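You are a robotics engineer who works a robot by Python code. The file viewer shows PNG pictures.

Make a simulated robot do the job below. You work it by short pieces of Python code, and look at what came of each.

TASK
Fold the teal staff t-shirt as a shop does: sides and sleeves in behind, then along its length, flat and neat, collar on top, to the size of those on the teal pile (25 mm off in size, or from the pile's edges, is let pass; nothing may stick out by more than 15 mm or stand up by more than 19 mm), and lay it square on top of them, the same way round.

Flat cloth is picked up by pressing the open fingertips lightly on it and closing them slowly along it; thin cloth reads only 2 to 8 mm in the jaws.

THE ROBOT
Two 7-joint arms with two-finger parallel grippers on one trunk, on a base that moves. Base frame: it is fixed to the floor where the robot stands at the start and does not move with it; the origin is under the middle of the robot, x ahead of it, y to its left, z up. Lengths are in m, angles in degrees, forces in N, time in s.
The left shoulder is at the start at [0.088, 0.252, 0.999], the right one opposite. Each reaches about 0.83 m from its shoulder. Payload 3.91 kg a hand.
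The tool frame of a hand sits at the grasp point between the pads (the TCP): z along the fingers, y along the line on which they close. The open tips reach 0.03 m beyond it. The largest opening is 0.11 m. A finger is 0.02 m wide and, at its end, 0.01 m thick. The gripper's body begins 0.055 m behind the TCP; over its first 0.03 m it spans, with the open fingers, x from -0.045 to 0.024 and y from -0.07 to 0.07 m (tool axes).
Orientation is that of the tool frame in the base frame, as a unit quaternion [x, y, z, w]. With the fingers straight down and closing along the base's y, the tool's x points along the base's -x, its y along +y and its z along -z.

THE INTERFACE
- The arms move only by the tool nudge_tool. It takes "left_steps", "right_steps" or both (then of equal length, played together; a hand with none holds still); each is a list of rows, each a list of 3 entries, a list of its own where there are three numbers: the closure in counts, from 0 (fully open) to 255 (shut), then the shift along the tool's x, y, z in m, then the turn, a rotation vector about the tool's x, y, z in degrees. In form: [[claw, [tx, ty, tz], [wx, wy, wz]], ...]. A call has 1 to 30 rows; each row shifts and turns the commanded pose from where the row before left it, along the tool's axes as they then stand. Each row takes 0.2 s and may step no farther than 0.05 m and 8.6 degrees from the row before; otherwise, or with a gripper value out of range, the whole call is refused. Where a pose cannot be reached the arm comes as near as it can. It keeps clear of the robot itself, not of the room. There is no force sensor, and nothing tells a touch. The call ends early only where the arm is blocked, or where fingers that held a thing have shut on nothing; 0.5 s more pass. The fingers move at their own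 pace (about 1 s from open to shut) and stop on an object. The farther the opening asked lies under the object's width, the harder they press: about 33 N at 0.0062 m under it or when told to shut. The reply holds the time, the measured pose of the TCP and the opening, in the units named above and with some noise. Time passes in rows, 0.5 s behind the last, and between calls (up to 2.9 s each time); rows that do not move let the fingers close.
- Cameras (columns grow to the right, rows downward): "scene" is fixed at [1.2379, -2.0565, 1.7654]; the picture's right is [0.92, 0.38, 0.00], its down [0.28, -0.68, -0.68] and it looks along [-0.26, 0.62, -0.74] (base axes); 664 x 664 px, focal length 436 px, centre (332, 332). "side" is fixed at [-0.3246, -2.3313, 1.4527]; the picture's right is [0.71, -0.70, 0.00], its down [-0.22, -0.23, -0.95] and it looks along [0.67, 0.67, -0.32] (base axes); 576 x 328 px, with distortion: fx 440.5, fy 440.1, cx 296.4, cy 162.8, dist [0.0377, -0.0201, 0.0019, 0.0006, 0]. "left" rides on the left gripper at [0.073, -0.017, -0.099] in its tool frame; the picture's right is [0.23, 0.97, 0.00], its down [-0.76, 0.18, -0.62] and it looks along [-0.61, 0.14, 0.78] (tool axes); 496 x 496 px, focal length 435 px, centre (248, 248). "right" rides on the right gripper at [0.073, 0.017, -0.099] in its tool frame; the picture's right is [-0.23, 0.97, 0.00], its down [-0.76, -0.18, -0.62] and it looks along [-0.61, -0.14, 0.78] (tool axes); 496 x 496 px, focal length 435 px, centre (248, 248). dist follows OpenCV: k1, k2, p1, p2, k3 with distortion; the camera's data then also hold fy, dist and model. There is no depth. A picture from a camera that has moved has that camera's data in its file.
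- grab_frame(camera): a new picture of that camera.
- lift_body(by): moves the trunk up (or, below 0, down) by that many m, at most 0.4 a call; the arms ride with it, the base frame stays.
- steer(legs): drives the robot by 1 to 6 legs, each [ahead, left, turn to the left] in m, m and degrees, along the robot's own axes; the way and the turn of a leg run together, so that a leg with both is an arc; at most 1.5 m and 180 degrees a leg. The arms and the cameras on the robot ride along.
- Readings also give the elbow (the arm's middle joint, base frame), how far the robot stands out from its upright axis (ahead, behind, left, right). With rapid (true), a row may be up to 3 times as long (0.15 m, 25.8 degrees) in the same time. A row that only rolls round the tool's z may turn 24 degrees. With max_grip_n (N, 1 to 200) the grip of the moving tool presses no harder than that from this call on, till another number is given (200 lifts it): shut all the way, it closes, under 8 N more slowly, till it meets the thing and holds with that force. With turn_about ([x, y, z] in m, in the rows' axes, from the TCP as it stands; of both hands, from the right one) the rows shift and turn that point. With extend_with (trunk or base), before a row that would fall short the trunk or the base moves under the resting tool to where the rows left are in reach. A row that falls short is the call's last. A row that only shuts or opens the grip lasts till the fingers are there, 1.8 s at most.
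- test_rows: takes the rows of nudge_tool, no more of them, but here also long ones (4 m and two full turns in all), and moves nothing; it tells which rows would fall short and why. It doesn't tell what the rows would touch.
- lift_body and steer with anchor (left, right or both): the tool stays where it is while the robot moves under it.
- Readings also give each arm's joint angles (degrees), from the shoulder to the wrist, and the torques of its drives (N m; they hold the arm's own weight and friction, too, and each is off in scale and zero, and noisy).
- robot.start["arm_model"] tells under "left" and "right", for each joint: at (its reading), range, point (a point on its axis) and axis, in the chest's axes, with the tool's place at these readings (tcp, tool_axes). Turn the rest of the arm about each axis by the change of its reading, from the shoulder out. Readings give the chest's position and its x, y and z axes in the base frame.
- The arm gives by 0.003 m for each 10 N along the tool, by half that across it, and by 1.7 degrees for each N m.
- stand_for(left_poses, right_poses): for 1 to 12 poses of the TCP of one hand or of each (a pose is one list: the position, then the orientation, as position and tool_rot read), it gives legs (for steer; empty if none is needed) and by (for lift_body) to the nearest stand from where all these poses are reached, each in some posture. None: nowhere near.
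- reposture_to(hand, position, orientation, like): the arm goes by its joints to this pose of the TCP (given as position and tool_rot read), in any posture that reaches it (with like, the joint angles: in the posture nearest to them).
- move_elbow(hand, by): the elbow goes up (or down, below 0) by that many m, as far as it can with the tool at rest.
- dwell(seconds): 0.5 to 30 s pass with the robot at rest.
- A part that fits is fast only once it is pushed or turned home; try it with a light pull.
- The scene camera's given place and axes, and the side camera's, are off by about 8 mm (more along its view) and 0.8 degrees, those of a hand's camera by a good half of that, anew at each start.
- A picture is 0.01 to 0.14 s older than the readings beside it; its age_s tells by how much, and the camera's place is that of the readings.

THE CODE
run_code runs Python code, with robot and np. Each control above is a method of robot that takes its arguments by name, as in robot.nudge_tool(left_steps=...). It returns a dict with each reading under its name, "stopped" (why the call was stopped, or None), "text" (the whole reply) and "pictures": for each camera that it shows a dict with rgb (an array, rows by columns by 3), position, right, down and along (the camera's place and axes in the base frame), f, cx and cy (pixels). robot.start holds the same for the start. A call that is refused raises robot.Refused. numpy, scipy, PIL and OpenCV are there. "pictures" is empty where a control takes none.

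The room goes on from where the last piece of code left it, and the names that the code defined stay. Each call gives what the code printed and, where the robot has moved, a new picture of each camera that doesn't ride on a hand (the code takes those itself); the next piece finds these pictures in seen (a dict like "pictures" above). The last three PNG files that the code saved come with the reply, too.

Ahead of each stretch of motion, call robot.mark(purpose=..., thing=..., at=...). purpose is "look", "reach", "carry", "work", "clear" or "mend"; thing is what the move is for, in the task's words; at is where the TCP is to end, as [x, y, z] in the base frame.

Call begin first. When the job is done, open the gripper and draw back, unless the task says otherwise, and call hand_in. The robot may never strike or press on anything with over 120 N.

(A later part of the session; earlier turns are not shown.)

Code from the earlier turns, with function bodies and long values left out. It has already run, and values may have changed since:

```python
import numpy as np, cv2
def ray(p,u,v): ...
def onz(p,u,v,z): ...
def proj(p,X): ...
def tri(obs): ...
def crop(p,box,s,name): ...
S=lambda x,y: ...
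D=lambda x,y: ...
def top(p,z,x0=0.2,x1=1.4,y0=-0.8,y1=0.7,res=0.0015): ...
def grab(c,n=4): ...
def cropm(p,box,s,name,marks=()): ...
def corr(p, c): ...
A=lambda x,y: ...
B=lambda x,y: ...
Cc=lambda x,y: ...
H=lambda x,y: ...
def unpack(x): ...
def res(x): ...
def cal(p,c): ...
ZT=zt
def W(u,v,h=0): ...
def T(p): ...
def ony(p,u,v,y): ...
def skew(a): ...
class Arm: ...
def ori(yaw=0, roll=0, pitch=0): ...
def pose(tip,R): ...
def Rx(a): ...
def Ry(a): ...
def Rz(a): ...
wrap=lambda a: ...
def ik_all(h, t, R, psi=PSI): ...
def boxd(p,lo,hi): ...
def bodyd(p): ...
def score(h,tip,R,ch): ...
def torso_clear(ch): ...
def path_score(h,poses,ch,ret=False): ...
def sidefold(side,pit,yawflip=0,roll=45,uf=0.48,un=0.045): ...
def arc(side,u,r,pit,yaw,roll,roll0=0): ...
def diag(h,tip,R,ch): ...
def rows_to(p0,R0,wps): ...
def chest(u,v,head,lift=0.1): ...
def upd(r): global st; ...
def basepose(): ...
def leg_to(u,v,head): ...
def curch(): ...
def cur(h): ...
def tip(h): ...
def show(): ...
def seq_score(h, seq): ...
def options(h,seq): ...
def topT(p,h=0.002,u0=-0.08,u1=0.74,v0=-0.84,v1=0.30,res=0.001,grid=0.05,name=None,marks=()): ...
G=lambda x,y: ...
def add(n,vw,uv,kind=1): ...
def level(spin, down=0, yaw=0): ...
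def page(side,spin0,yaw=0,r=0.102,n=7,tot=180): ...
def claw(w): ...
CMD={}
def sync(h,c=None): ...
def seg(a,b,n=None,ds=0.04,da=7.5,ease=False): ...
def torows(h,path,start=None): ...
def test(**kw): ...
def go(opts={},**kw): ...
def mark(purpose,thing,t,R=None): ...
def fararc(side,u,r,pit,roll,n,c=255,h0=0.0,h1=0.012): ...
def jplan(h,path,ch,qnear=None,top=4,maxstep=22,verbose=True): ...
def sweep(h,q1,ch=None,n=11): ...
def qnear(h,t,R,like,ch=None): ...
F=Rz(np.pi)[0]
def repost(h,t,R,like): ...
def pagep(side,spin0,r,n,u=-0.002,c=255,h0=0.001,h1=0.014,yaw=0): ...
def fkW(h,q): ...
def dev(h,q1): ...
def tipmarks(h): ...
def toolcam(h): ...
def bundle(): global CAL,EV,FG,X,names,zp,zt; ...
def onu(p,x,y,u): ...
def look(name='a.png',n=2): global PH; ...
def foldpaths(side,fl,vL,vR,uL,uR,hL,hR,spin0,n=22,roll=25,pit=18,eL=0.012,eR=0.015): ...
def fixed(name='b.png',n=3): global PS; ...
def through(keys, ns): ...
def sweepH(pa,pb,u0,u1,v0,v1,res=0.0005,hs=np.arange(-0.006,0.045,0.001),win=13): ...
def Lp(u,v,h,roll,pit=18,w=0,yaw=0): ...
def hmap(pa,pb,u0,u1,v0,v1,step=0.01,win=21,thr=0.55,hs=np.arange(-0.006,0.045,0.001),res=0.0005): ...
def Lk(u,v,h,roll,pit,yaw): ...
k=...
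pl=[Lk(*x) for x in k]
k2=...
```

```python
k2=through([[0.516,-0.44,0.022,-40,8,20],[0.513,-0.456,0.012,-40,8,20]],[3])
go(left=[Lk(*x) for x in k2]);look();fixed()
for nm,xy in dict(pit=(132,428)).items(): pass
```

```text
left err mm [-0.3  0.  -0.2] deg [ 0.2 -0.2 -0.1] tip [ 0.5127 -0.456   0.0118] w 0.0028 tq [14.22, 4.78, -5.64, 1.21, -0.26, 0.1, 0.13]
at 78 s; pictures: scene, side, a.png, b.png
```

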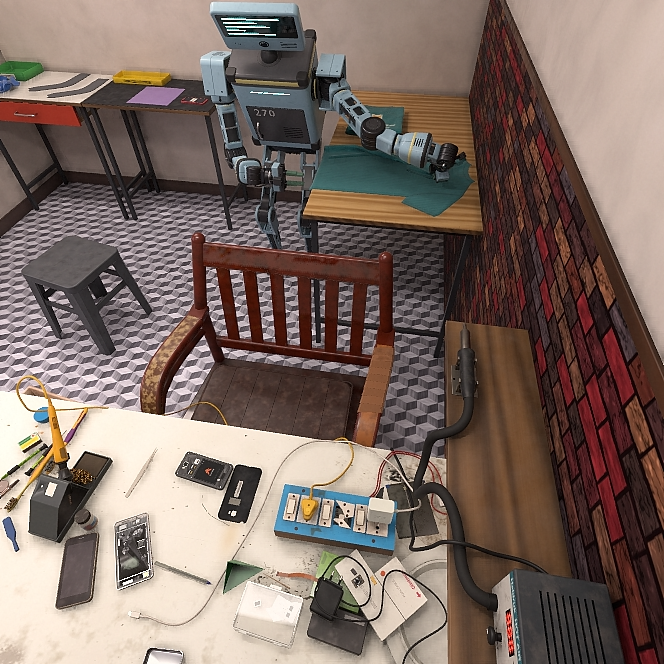

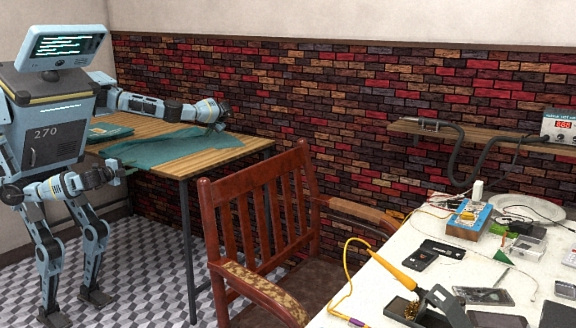

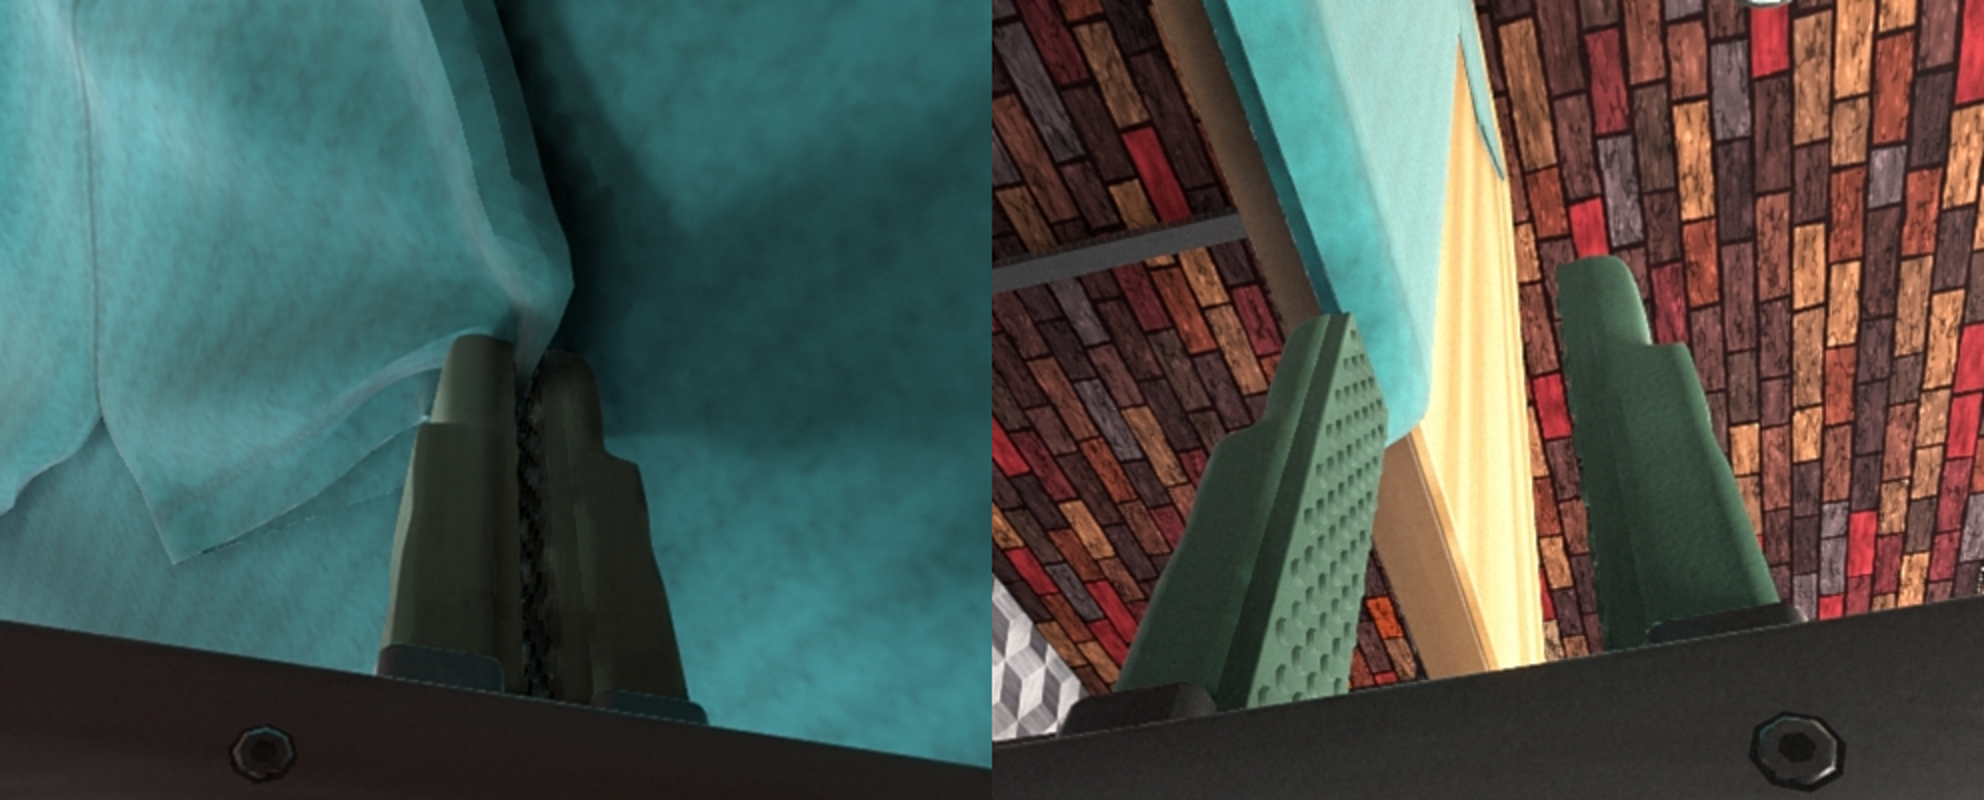

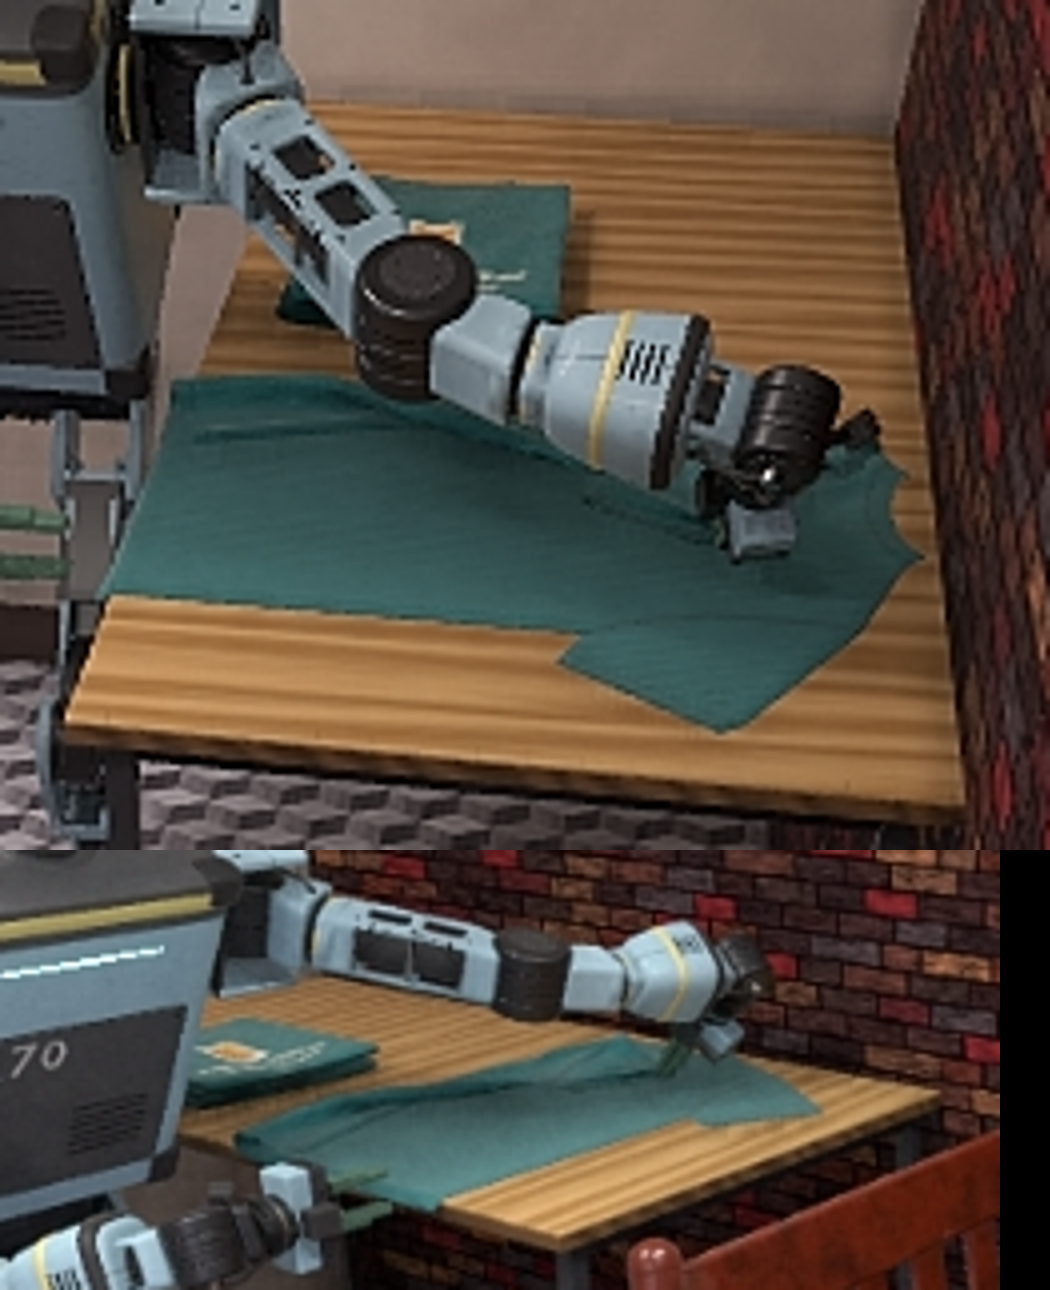

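```python
for nm,xy in dict(corner=(430,420),edgeTop=(428,428),edgeTop2=(513,668),low=(455,680),low2=(160,0),hemT=(225,0),hemB=(207,0)).items(): print(nm,[onu(PH['right'],*H(*xy),u).round(4) for u in (-0.016,-0.003)])
pl=[Lp(0.513,-0.458,0.018,-40,8,0.014,20),Lp(0.513,-0.464,0.026,-40,8,0.024,20)]
mark('clear','teal staff t-shirt, left sleeve',pl[-1][0],pl[-1][1])
k=through([[0.513,-0.464,0.026,-40,8,0.024,20],[0.513,-0.50,0.07,-28,10,0.036,14],[0.512,-0.62,0.10,-8,15,0.036,4],[0.512,-0.72,0.04,0,15,0.036,0]],[3,4,4])
pl+=[Lp(*x) for x in k]
pr=seg(CMD['right'],(W(-0.035,-0.607,-0.006),level(270),claw(0.04)),len(pl),ease=True)
test(left=pl,right=pr)
go(left=pl[:5],right=pr[:5]);P7={'left':cal(grab('left',2),'left')}
mark('reach','teal staff t-shirt, right sleeve and hem corner',pl[-1][0],pl[-1][1])
go(left=pl[5:],right=pr[5:]);look();fixed()
topT(P7['left'],h=0.008,u0=0.25,u1=0.65,v0=-0.56,v1=-0.16,res=0.0004,grid=0.02,name='c.png')
```

```text
corner [array([-0.016 , -0.6106, -0.0056]), array([-0.003 , -0.6188, -0.0088])]
edgeTop [array([-0.016 , -0.6124, -0.0066]), array([-0.003 , -0.6208, -0.0099])]
edgeTop2 [array([-0.016 , -0.6916, -0.0062]), array([-0.003 , -0.7068, -0.0094])]
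low [array([-0.016 , -0.6928, -0.0225]), array([-0.003 , -0.7081, -0.0271])]
low2 [array([-0.016 , -0.5268, -0.0244]), array([-0.003 , -0.5278, -0.0292])]
hemT [array([-0.016 , -0.5291, -0.0147]), array([-0.003 , -0.5303, -0.0187])]
hemB [array([-0.016 , -0.5285, -0.0174]), array([-0.003 , -0.5296, -0.0216])]
every row is in reach
left err mm [-0.2 -0.1  0.6] deg [ 0.1  0.1 -0.1] tip [ 0.5128 -0.5001  0.0706] w 0.0344 tq [14.85, 1.48, -7.21, 0.61, -0.06, -0.18, 0.14]
right err mm [ 0.3 -0.2  0. ] deg [-0.  -0.1 -0. ] tip [-0.0422 -0.5898  0.0068] w 0.0329 tq [8.94, -7.12, 1.18, 8.75, 0.65, 0.33, 0.06]
left err mm [-0.5  0.  -0.7] deg [ 0.3 -0.2 -0.4] tip [ 0.5115 -0.72    0.0393] w 0.0344 tq [19.15, 0.27, -4.95, -0.25, 0.32, -0.38, 0.14]
right err mm [-0.1 -0.6 -0. ] deg [-0.1 -0.3 -0. ] tip [-0.0351 -0.6076 -0.006 ] w 0.0397 tq [9.57, -7.38, 1.25, 8.13, 0.75, 0.19, 0.0]
at 81 s; pictures: scene, side, a.png, b.png, c.png
```

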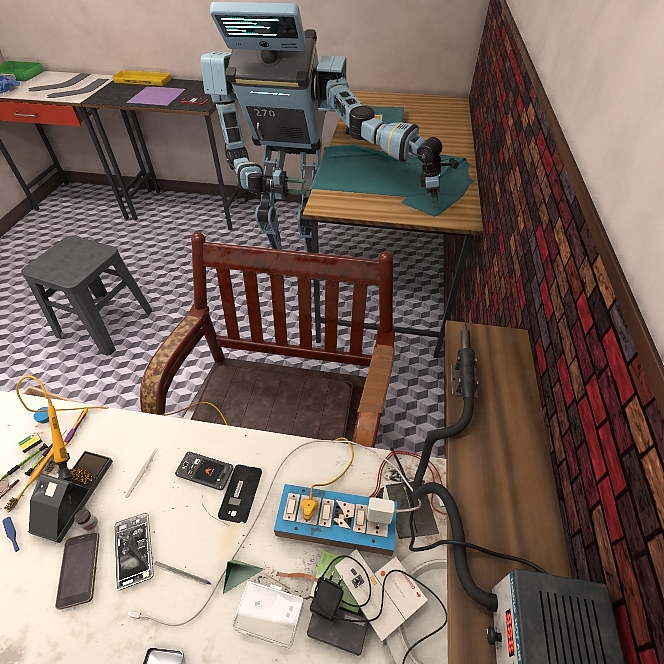

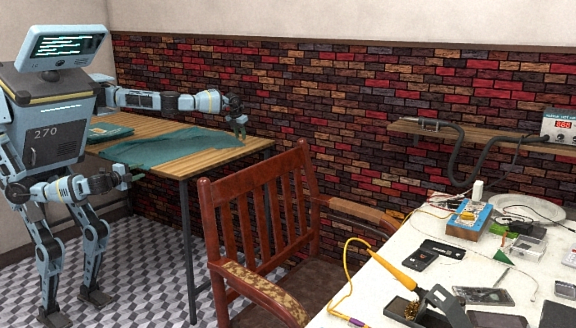

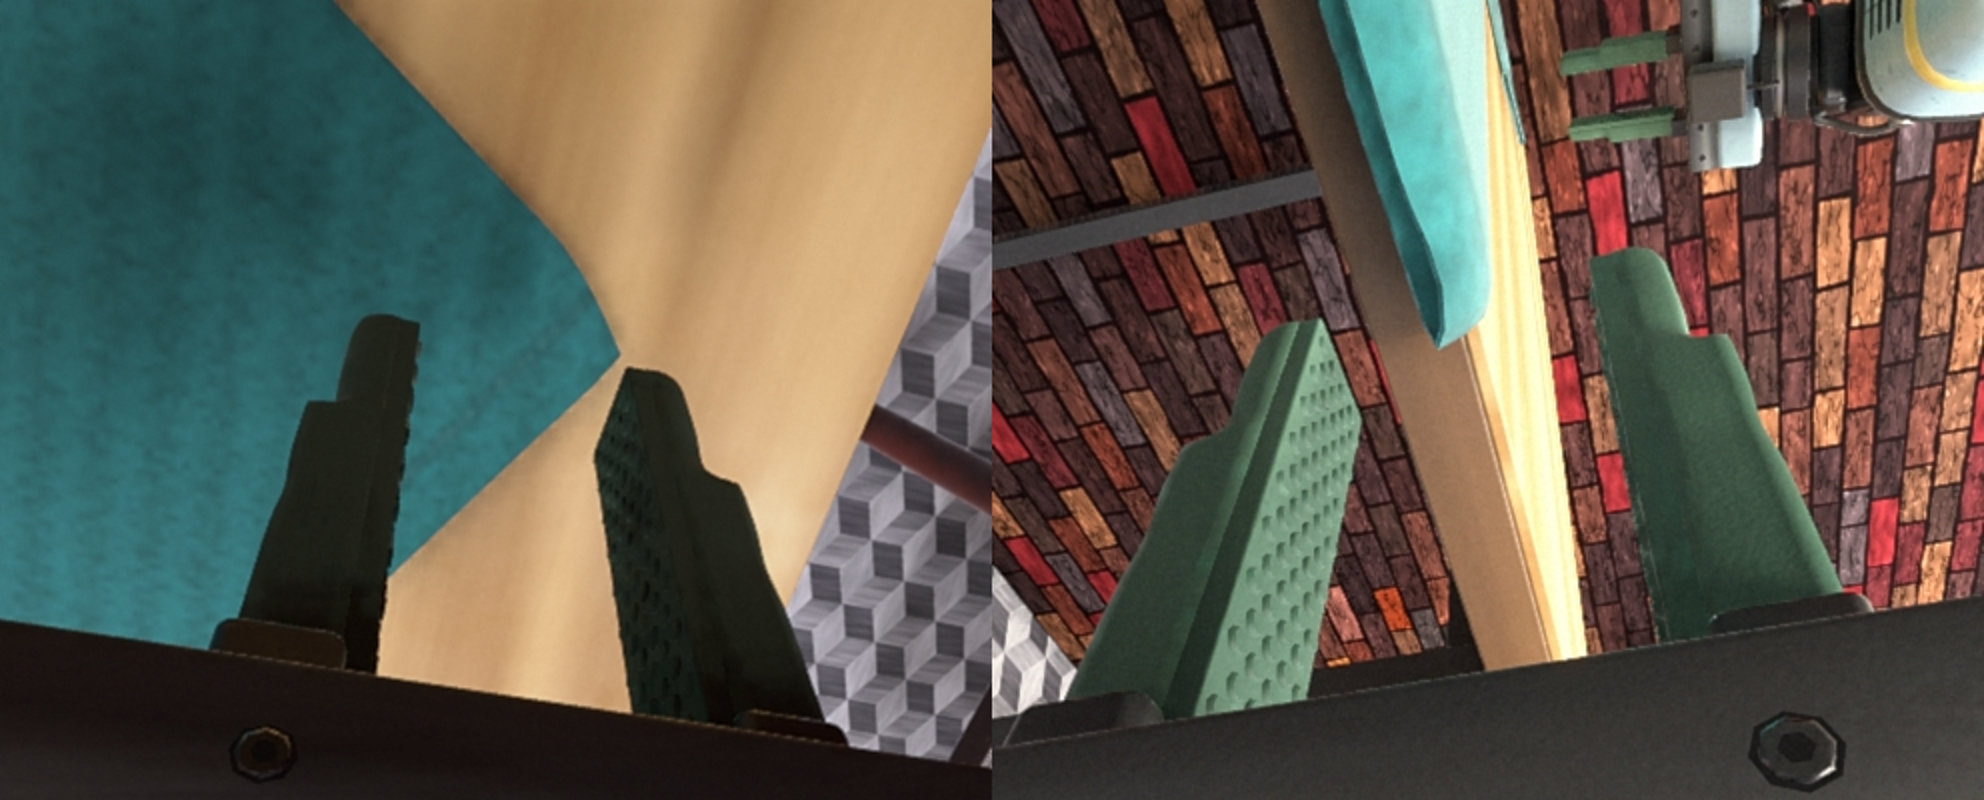

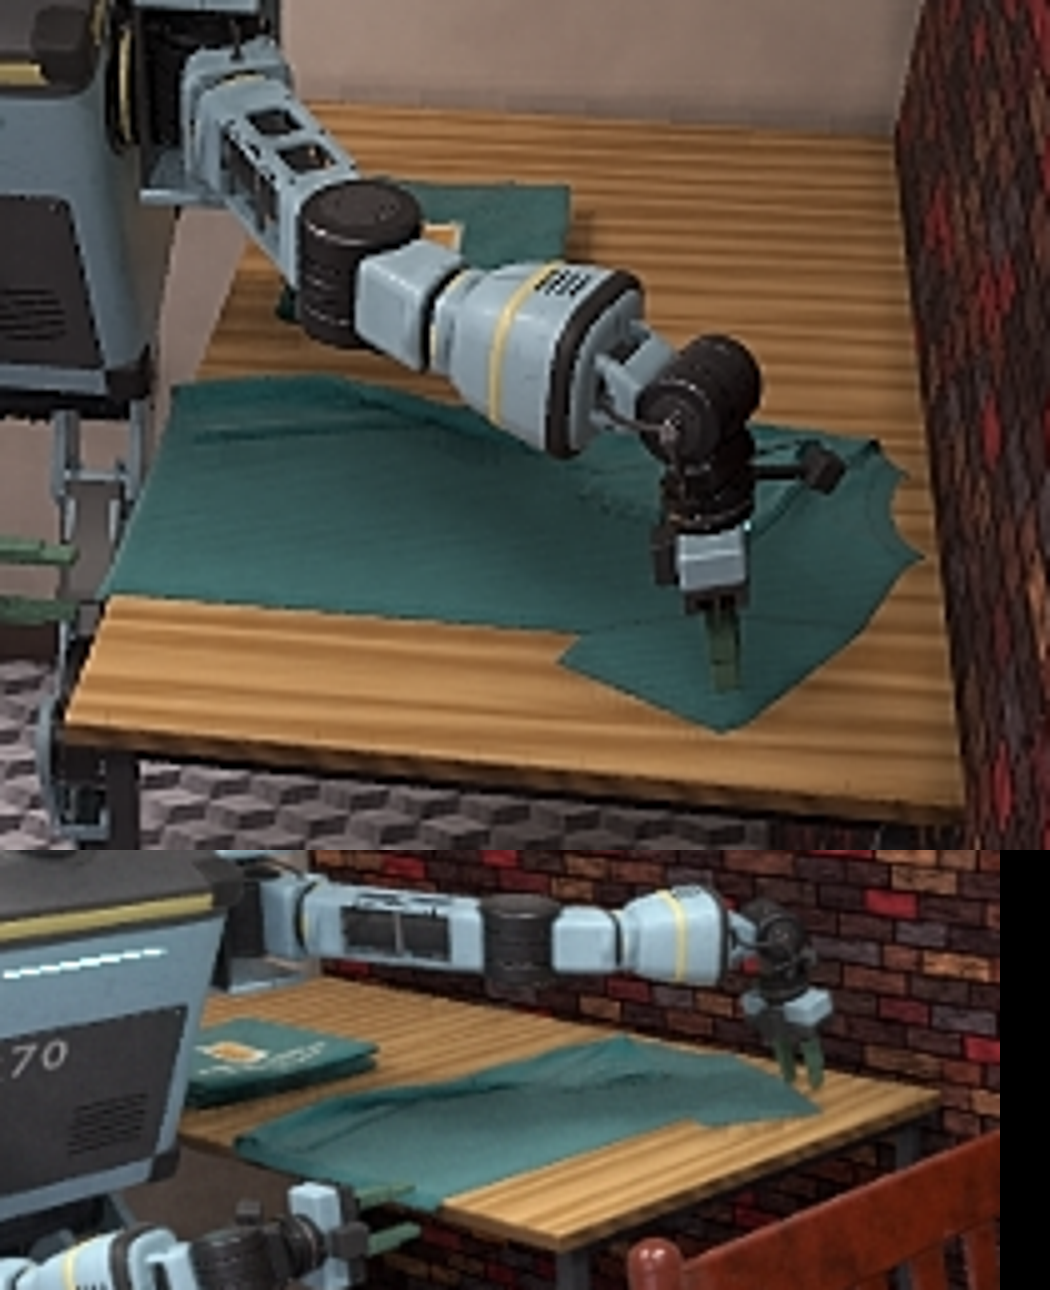

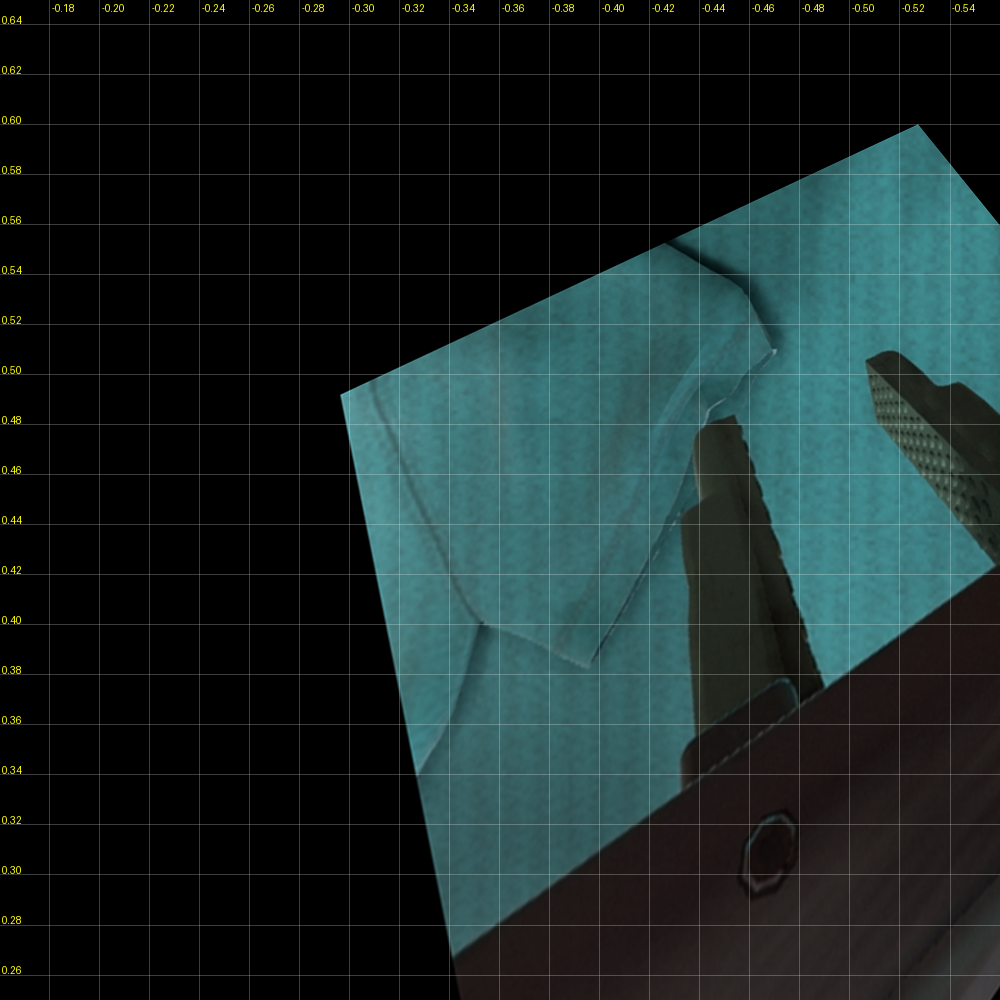

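```python
print('tip',[T(onz(PH['left'],*H(620,354),ZT+h)).round(4) for h in (0.002,-0.003)])
for nm,xy in dict(apex=(447,349),edge=(470,340),edge2=(562,660),low=(495,670),low2=(265,0),hemB=(400,240),hemT=(420,220)).items(): print(nm,[onu(PH['right'],*H(*xy),u).round(4) for u in (-0.014,-0.003)])
tp=T(onz(PH['left'],*H(620,354),ZT+0.0))
uS=tp[0]-0.003;vS=tp[1]+0.006+0.018
RS=ori(0,0,15)@F
pl=seg(CMD['left'],(W(uS,vS,0.012),RS,claw(0.036)),3);pl+=seg(pl[-1],(W(uS,vS,-0.001),RS,claw(0.036)),3)
pr=seg(CMD['right'],(W(-0.025,-0.608,-0.0075),level(270),claw(0.04)),2);pr+=seg(pr[-1],(W(-0.003,-0.608,-0.0075),level(270),claw(0.04)),4)
go(left=pl,right=pr);look()
```

```text
tip [array([ 0.5137, -0.7465,  0.002 ]), array([ 0.5127, -0.7478, -0.003 ])]
apex [array([-0.014 , -0.6176, -0.0156]), array([-0.003 , -0.6234, -0.0177])]
edge [array([-0.014 , -0.6168, -0.011 ]), array([-0.003 , -0.6225, -0.0127])]
edge2 [array([-0.014 , -0.7079, -0.0112]), array([-0.003 , -0.7207, -0.013 ])]
low [array([-0.014 , -0.7077, -0.0282]), array([-0.003 , -0.7205, -0.0313])]
low2 [array([-0.014 , -0.5568, -0.0258]), array([-0.003 , -0.5579, -0.0287])]
hemB [array([-0.014 , -0.5956, -0.0177]), array([-0.003 , -0.5997, -0.02  ])]
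hemT [array([-0.014 , -0.5931, -0.0134]), array([-0.003 , -0.597 , -0.0154])]
left err mm [-0.7 -0.3  3.8] deg [-0.   0.  -0.1] tip [ 0.5096 -0.7234  0.0028] w 0.0341 tq [14.6, 1.26, -3.28, -0.29, 0.26, -0.08, 0.17]
right err mm [-0.7  0.3  0.3] deg [-0.2 -0.2  0. ] tip [-0.0037 -0.6077 -0.0072] w 0.0397 tq [9.27, -9.16, 0.95, 8.59, 0.63, 0.19, 0.07]
at 83 s; pictures: scene, side, a.png
```

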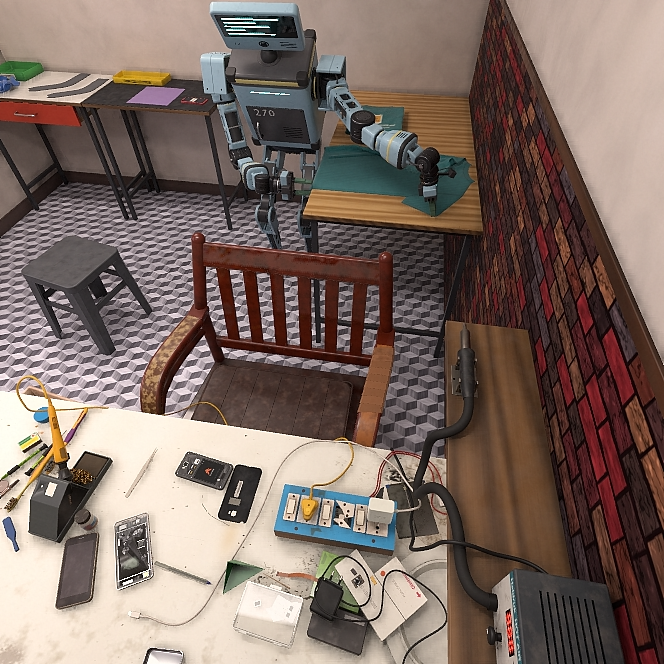

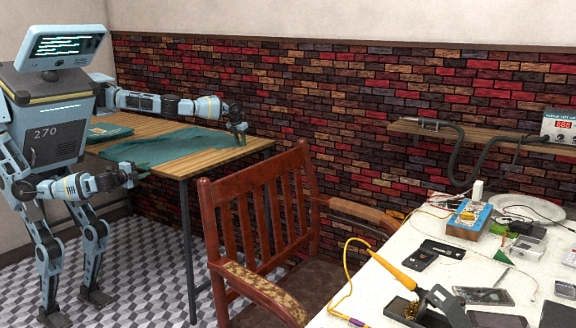

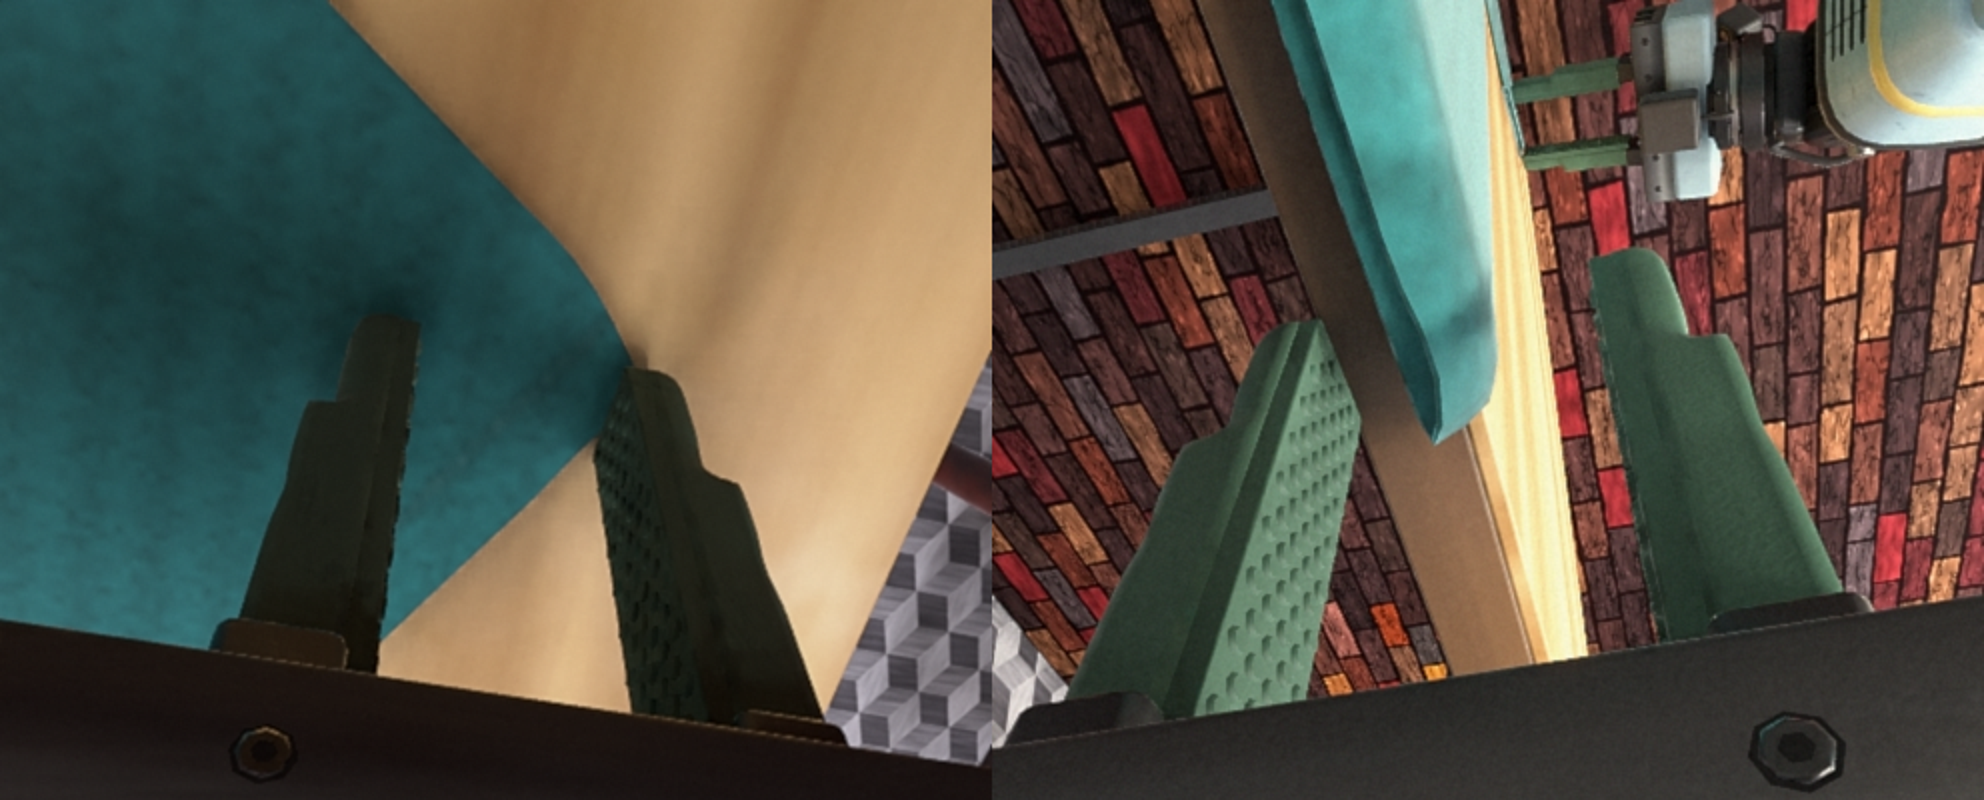

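```python
ws=[0.034,0.029,0.024,0.019,0.014,0.0,0.0]
pl=[]
for i,w in enumerate(ws):
    wn=ws[min(i+1,len(ws)-1)]
    pl.append((W(uS,vS+(0.034-max((w+wn)/2,0.004))/2,0.0003),RS,claw(w) if i else claw(0.036)))
pr=[(W(-0.0035,-0.611,-0.008),level(270),claw(w)) for w in (0.04,0.033,0.026,0.02,0.014,0,0)]
go(left=pl,right=pr);look()
```

```text
left err mm [-1.2 -1.   2.5] deg [ 0.1  0.2 -0.2] tip [ 0.509  -0.709   0.0028] w 0.0043 tq [15.43, 1.41, -3.83, 0.09, 0.19, 0.1, 0.13]
right err mm [-0.5 -0.5  1.6] deg [-0.1 -0.3 -0.2] tip [-0.004  -0.6115 -0.0064] w 0.0025 tq [9.29, -7.57, 0.57, 7.13, 0.13, 0.1, 0.0]
at 85 s; pictures: scene, side, a.png
```

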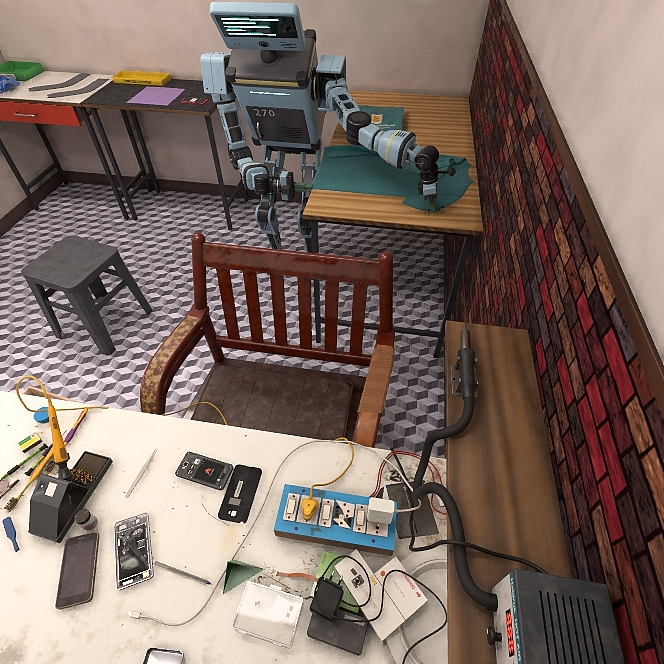

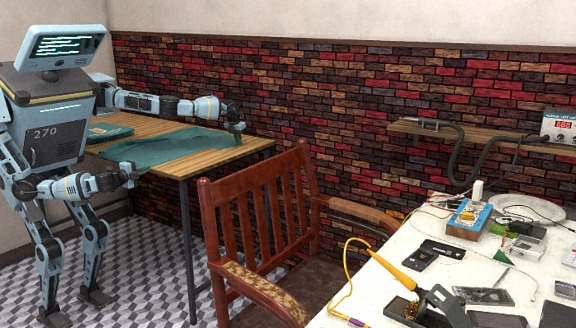

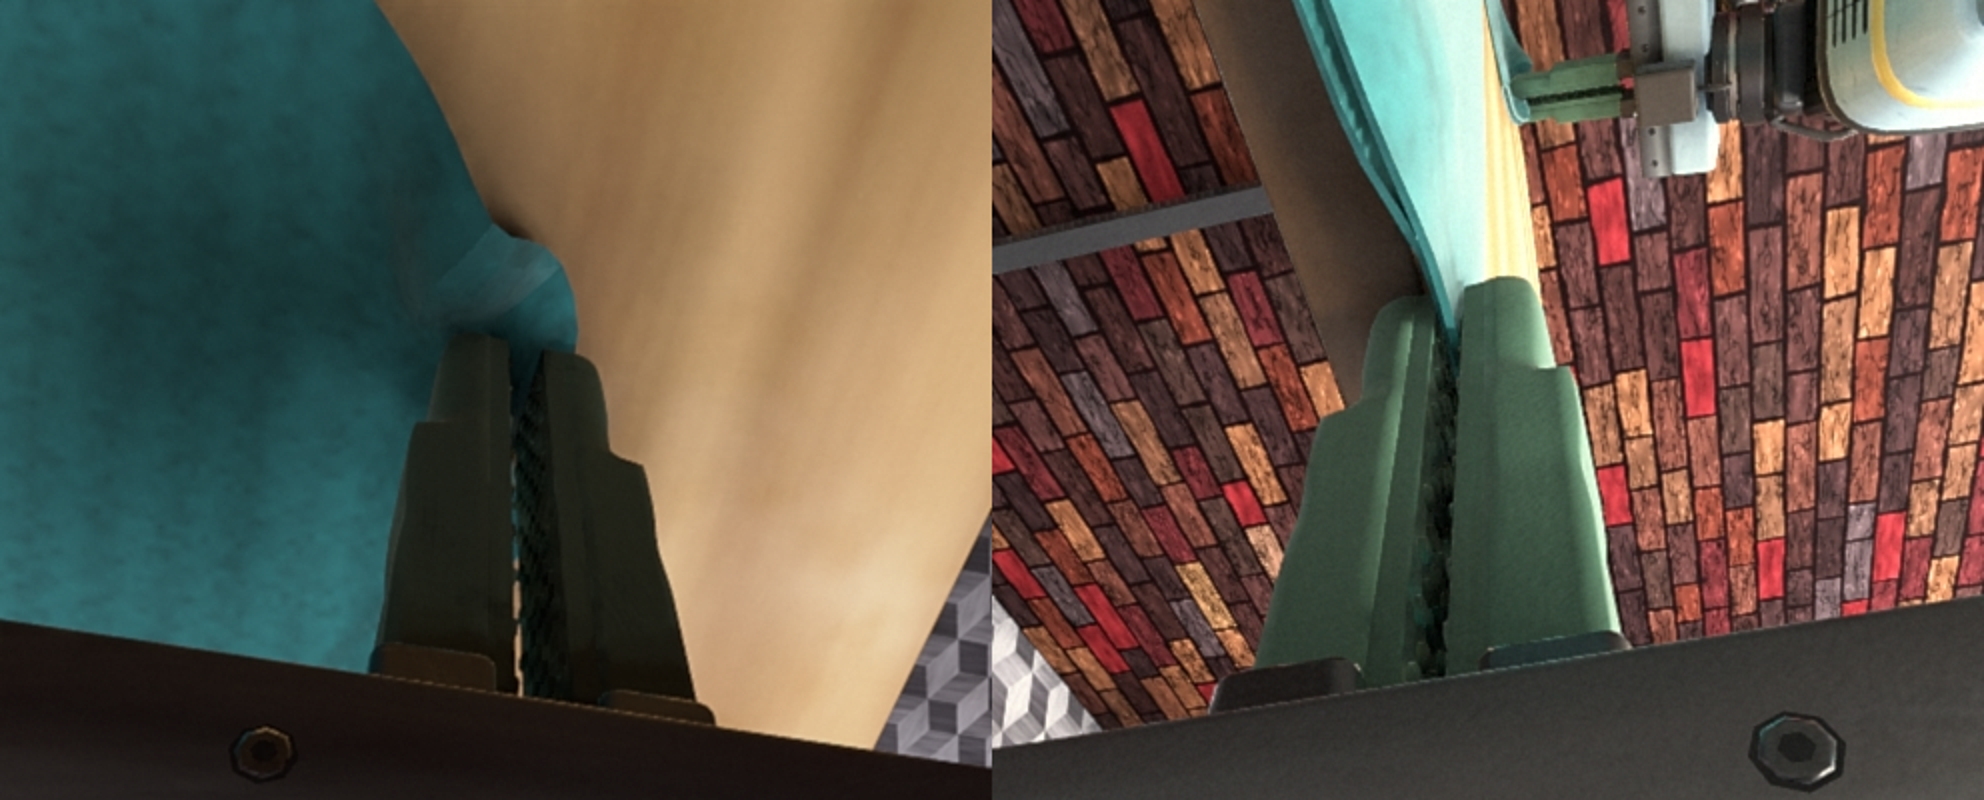

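```python
fr=-0.514;rL=0.194;rR=0.097
ns=[6,8,8,5,3]
kl=through([[-1,0,0],[-.78,.50,8],[-.08,.87,18],[.45,.53,32],[.84,.24,45],[0.985,.115,50]],ns)
kr=through([[-1,0,0],[-.80,.52,38],[-.10,.84,95],[.41,.58,146],[.86,.25,175],[1.0,.16,180]],ns)
print(np.abs(np.diff(kr[:,2])).max())
pl=[(W(0.512,fr+s*rL,0.003+h*rL),ori(0,r,15)@F,255) for s,h,r in kl]
pr=[(W(-0.0045,fr+s*rR,-0.007+h*rR),level(270-r),255) for s,h,r in kr]
test(left=pl,right=pr)
mark('work','teal staff t-shirt, fold the right side and sleeve in',pl[-1][0],pl[-1][1])
go(left=pl,right=pr);look();fixed()
topT(PS['scene'],h=0.0,v0=-0.65,v1=-0.1,u0=-0.05,u1=0.7).resize((825,1125)).save('c.png')
```

```text
7.323020324138739
every row is in reach
left err mm [-1.1  0.1  0.8] deg [ 0.1 -0.1  0.2] tip [ 0.5109 -0.3228  0.0261] w 0.004 tq [0.79, -7.57, -5.92, -1.92, 0.67, 0.56, 0.12]
right err mm [-0.3 -0.1 -0.1] deg [ 0.3 -0.1  0.2] tip [-0.0048 -0.4171  0.0084] w 0.0025 tq [6.12, -5.05, 3.35, 8.62, 0.15, 0.8, -0.02]
at 91 s; pictures: scene, side, a.png, b.png, c.png
```

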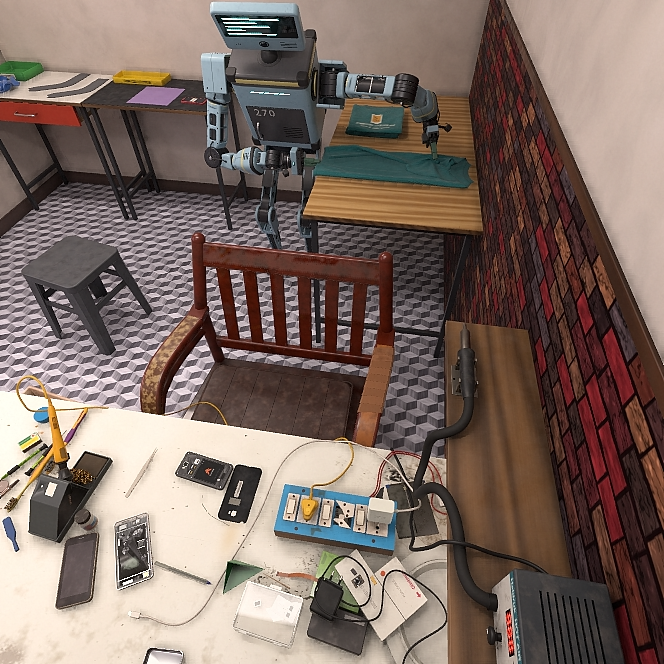

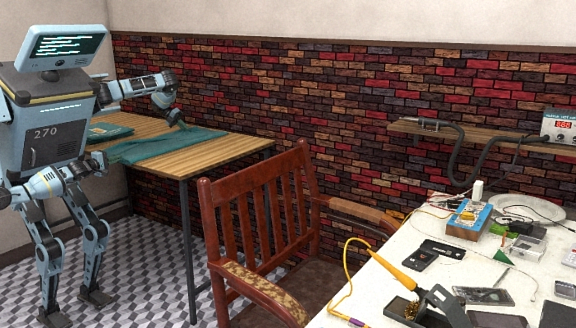

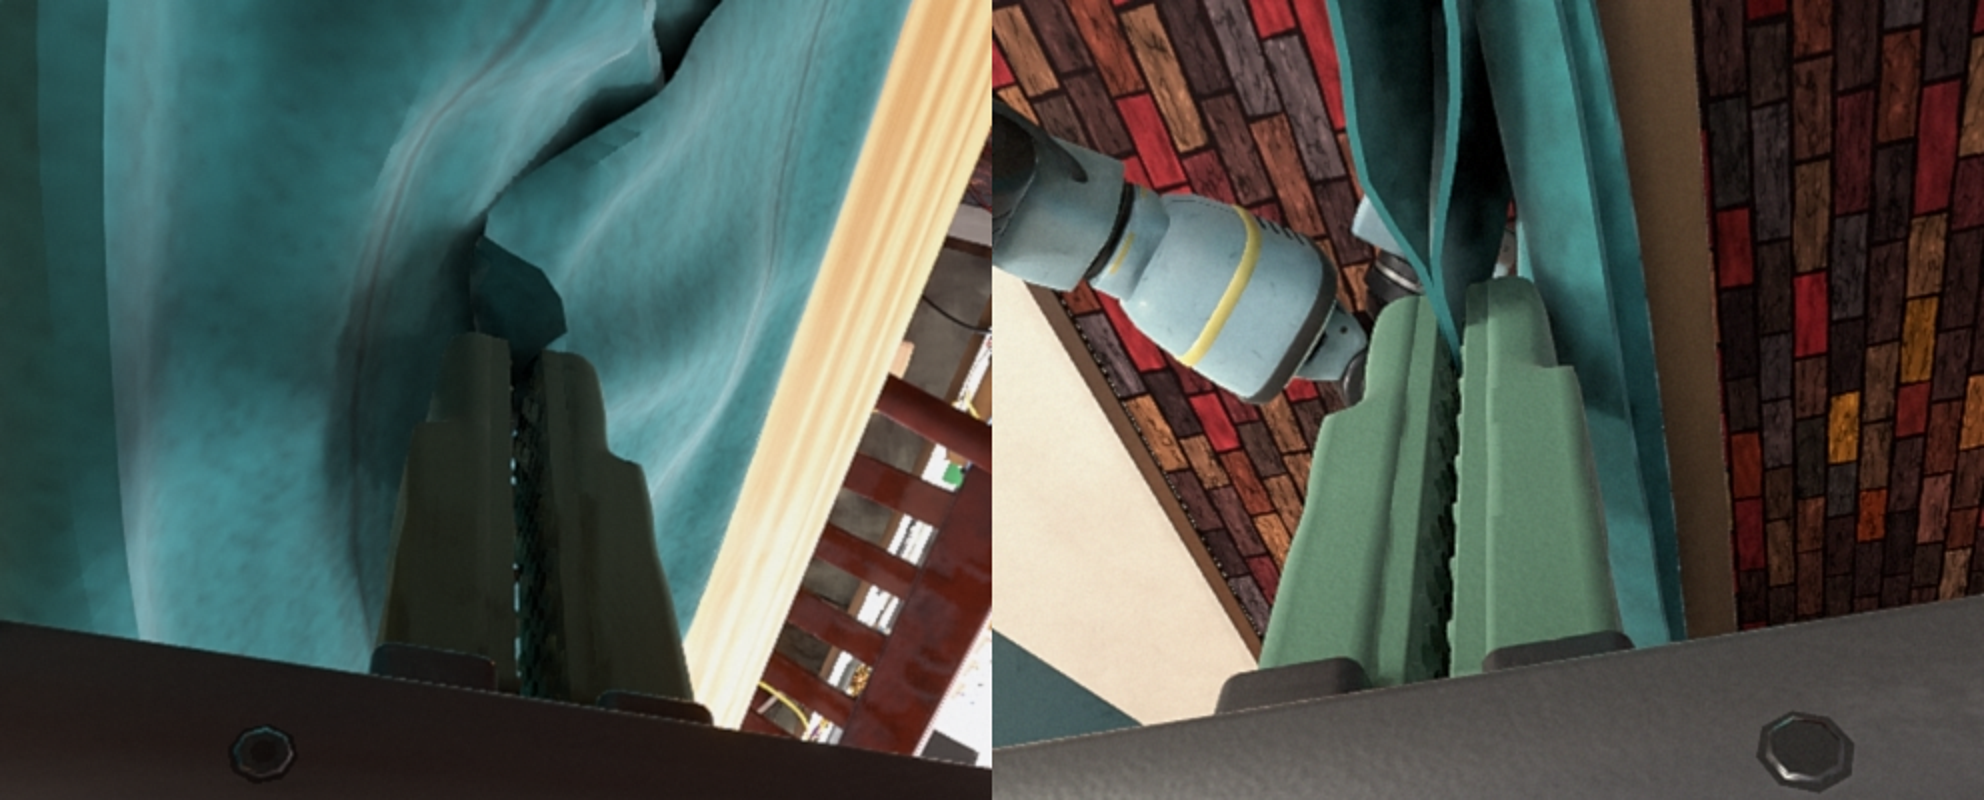

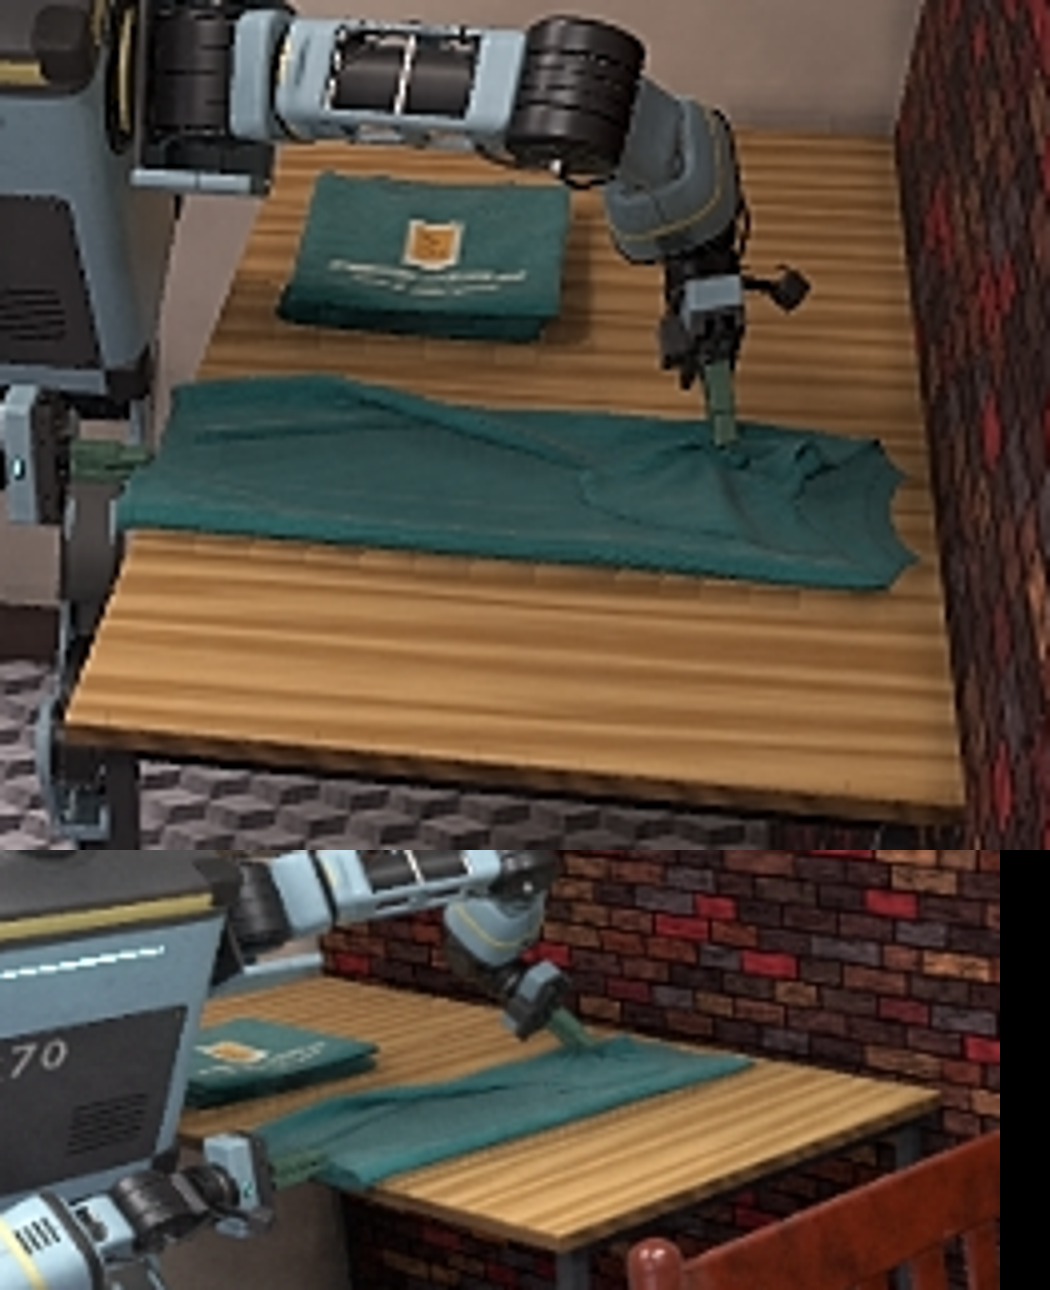

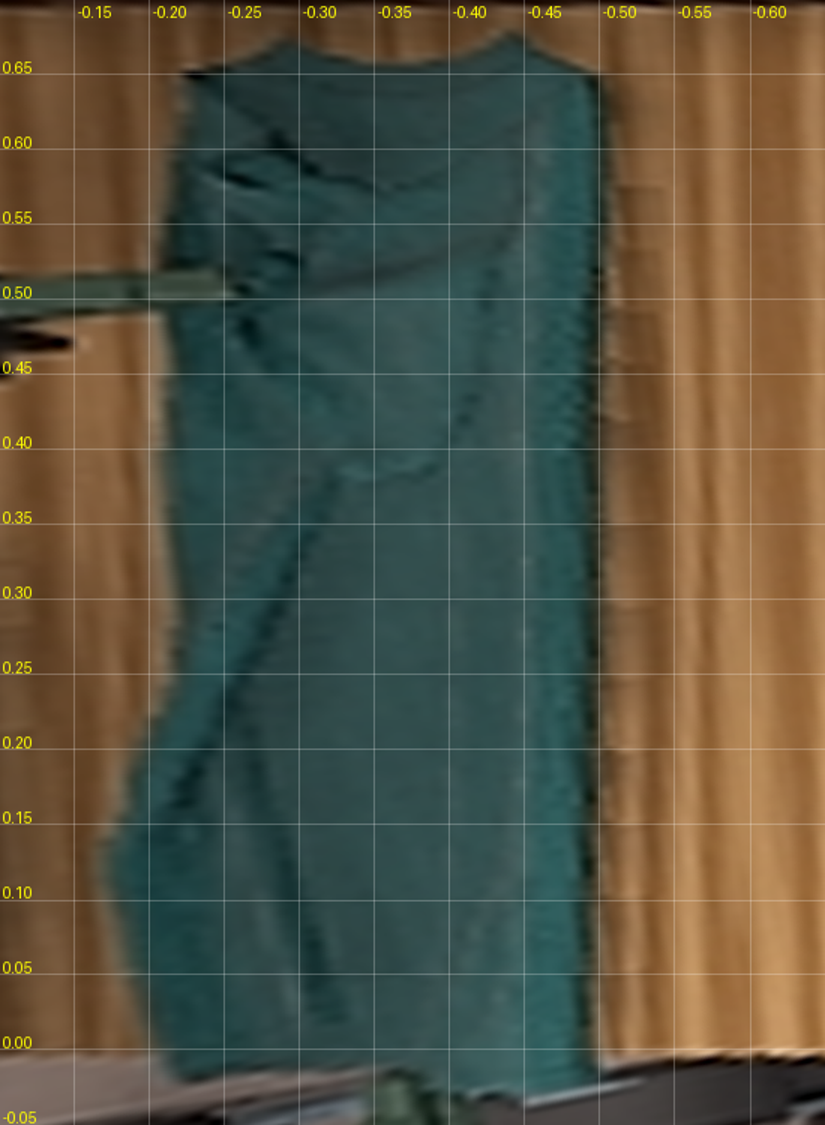

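```python
pl=[Lp(0.512,-0.321,0.030,50,15,0.014),Lp(0.512,-0.316,0.037,50,15,0.026),Lp(0.512,-0.312,0.041,50,15,0.034)]
k=through([[0.512,-0.312,0.041,50,15,0.034],[0.512,-0.29,0.08,42,15,0.05],[0.50,-0.34,0.19,0,15,0.11]],[2,7])
pl+=[Lp(*x) for x in k]
pr=[(W(-0.006,-0.417,0.009),level(90),claw(0.016)),(W(-0.008,-0.416,0.009),level(90),claw(0.026)),(W(-0.016,-0.414,0.008),level(90),claw(0.03)),(W(-0.035,-0.412,0.008),level(90),claw(0.034)),(W(-0.06,-0.41,0.01),level(90),claw(0.04))]
mark('clear','teal staff t-shirt',pl[-1][0],pl[-1][1])
go(left=pl,right=pr);look();fixed()
topT(PH['left'],h=0.012,u0=0.25,u1=0.7,v0=-0.56,v1=-0.16,res=0.0004,grid=0.02,name='c.png')
```

```text
left err mm [-0.8 -0.5  0. ] deg [ 0.2  0.2 -0.3] tip [ 0.4992 -0.3405  0.19  ] w 0.11 tq [9.73, -1.57, -7.6, -1.57, 0.61, -0.19, 0.11]
right err mm [ 0.6 -0.1 -0.2] deg [ 0.2 -0.   0.2] tip [-0.0594 -0.4101  0.0098] w 0.04 tq [6.14, -2.38, 3.5, 8.35, 0.12, 0.84, -0.03]
at 94 s; pictures: scene, side, a.png, b.png, c.png
```

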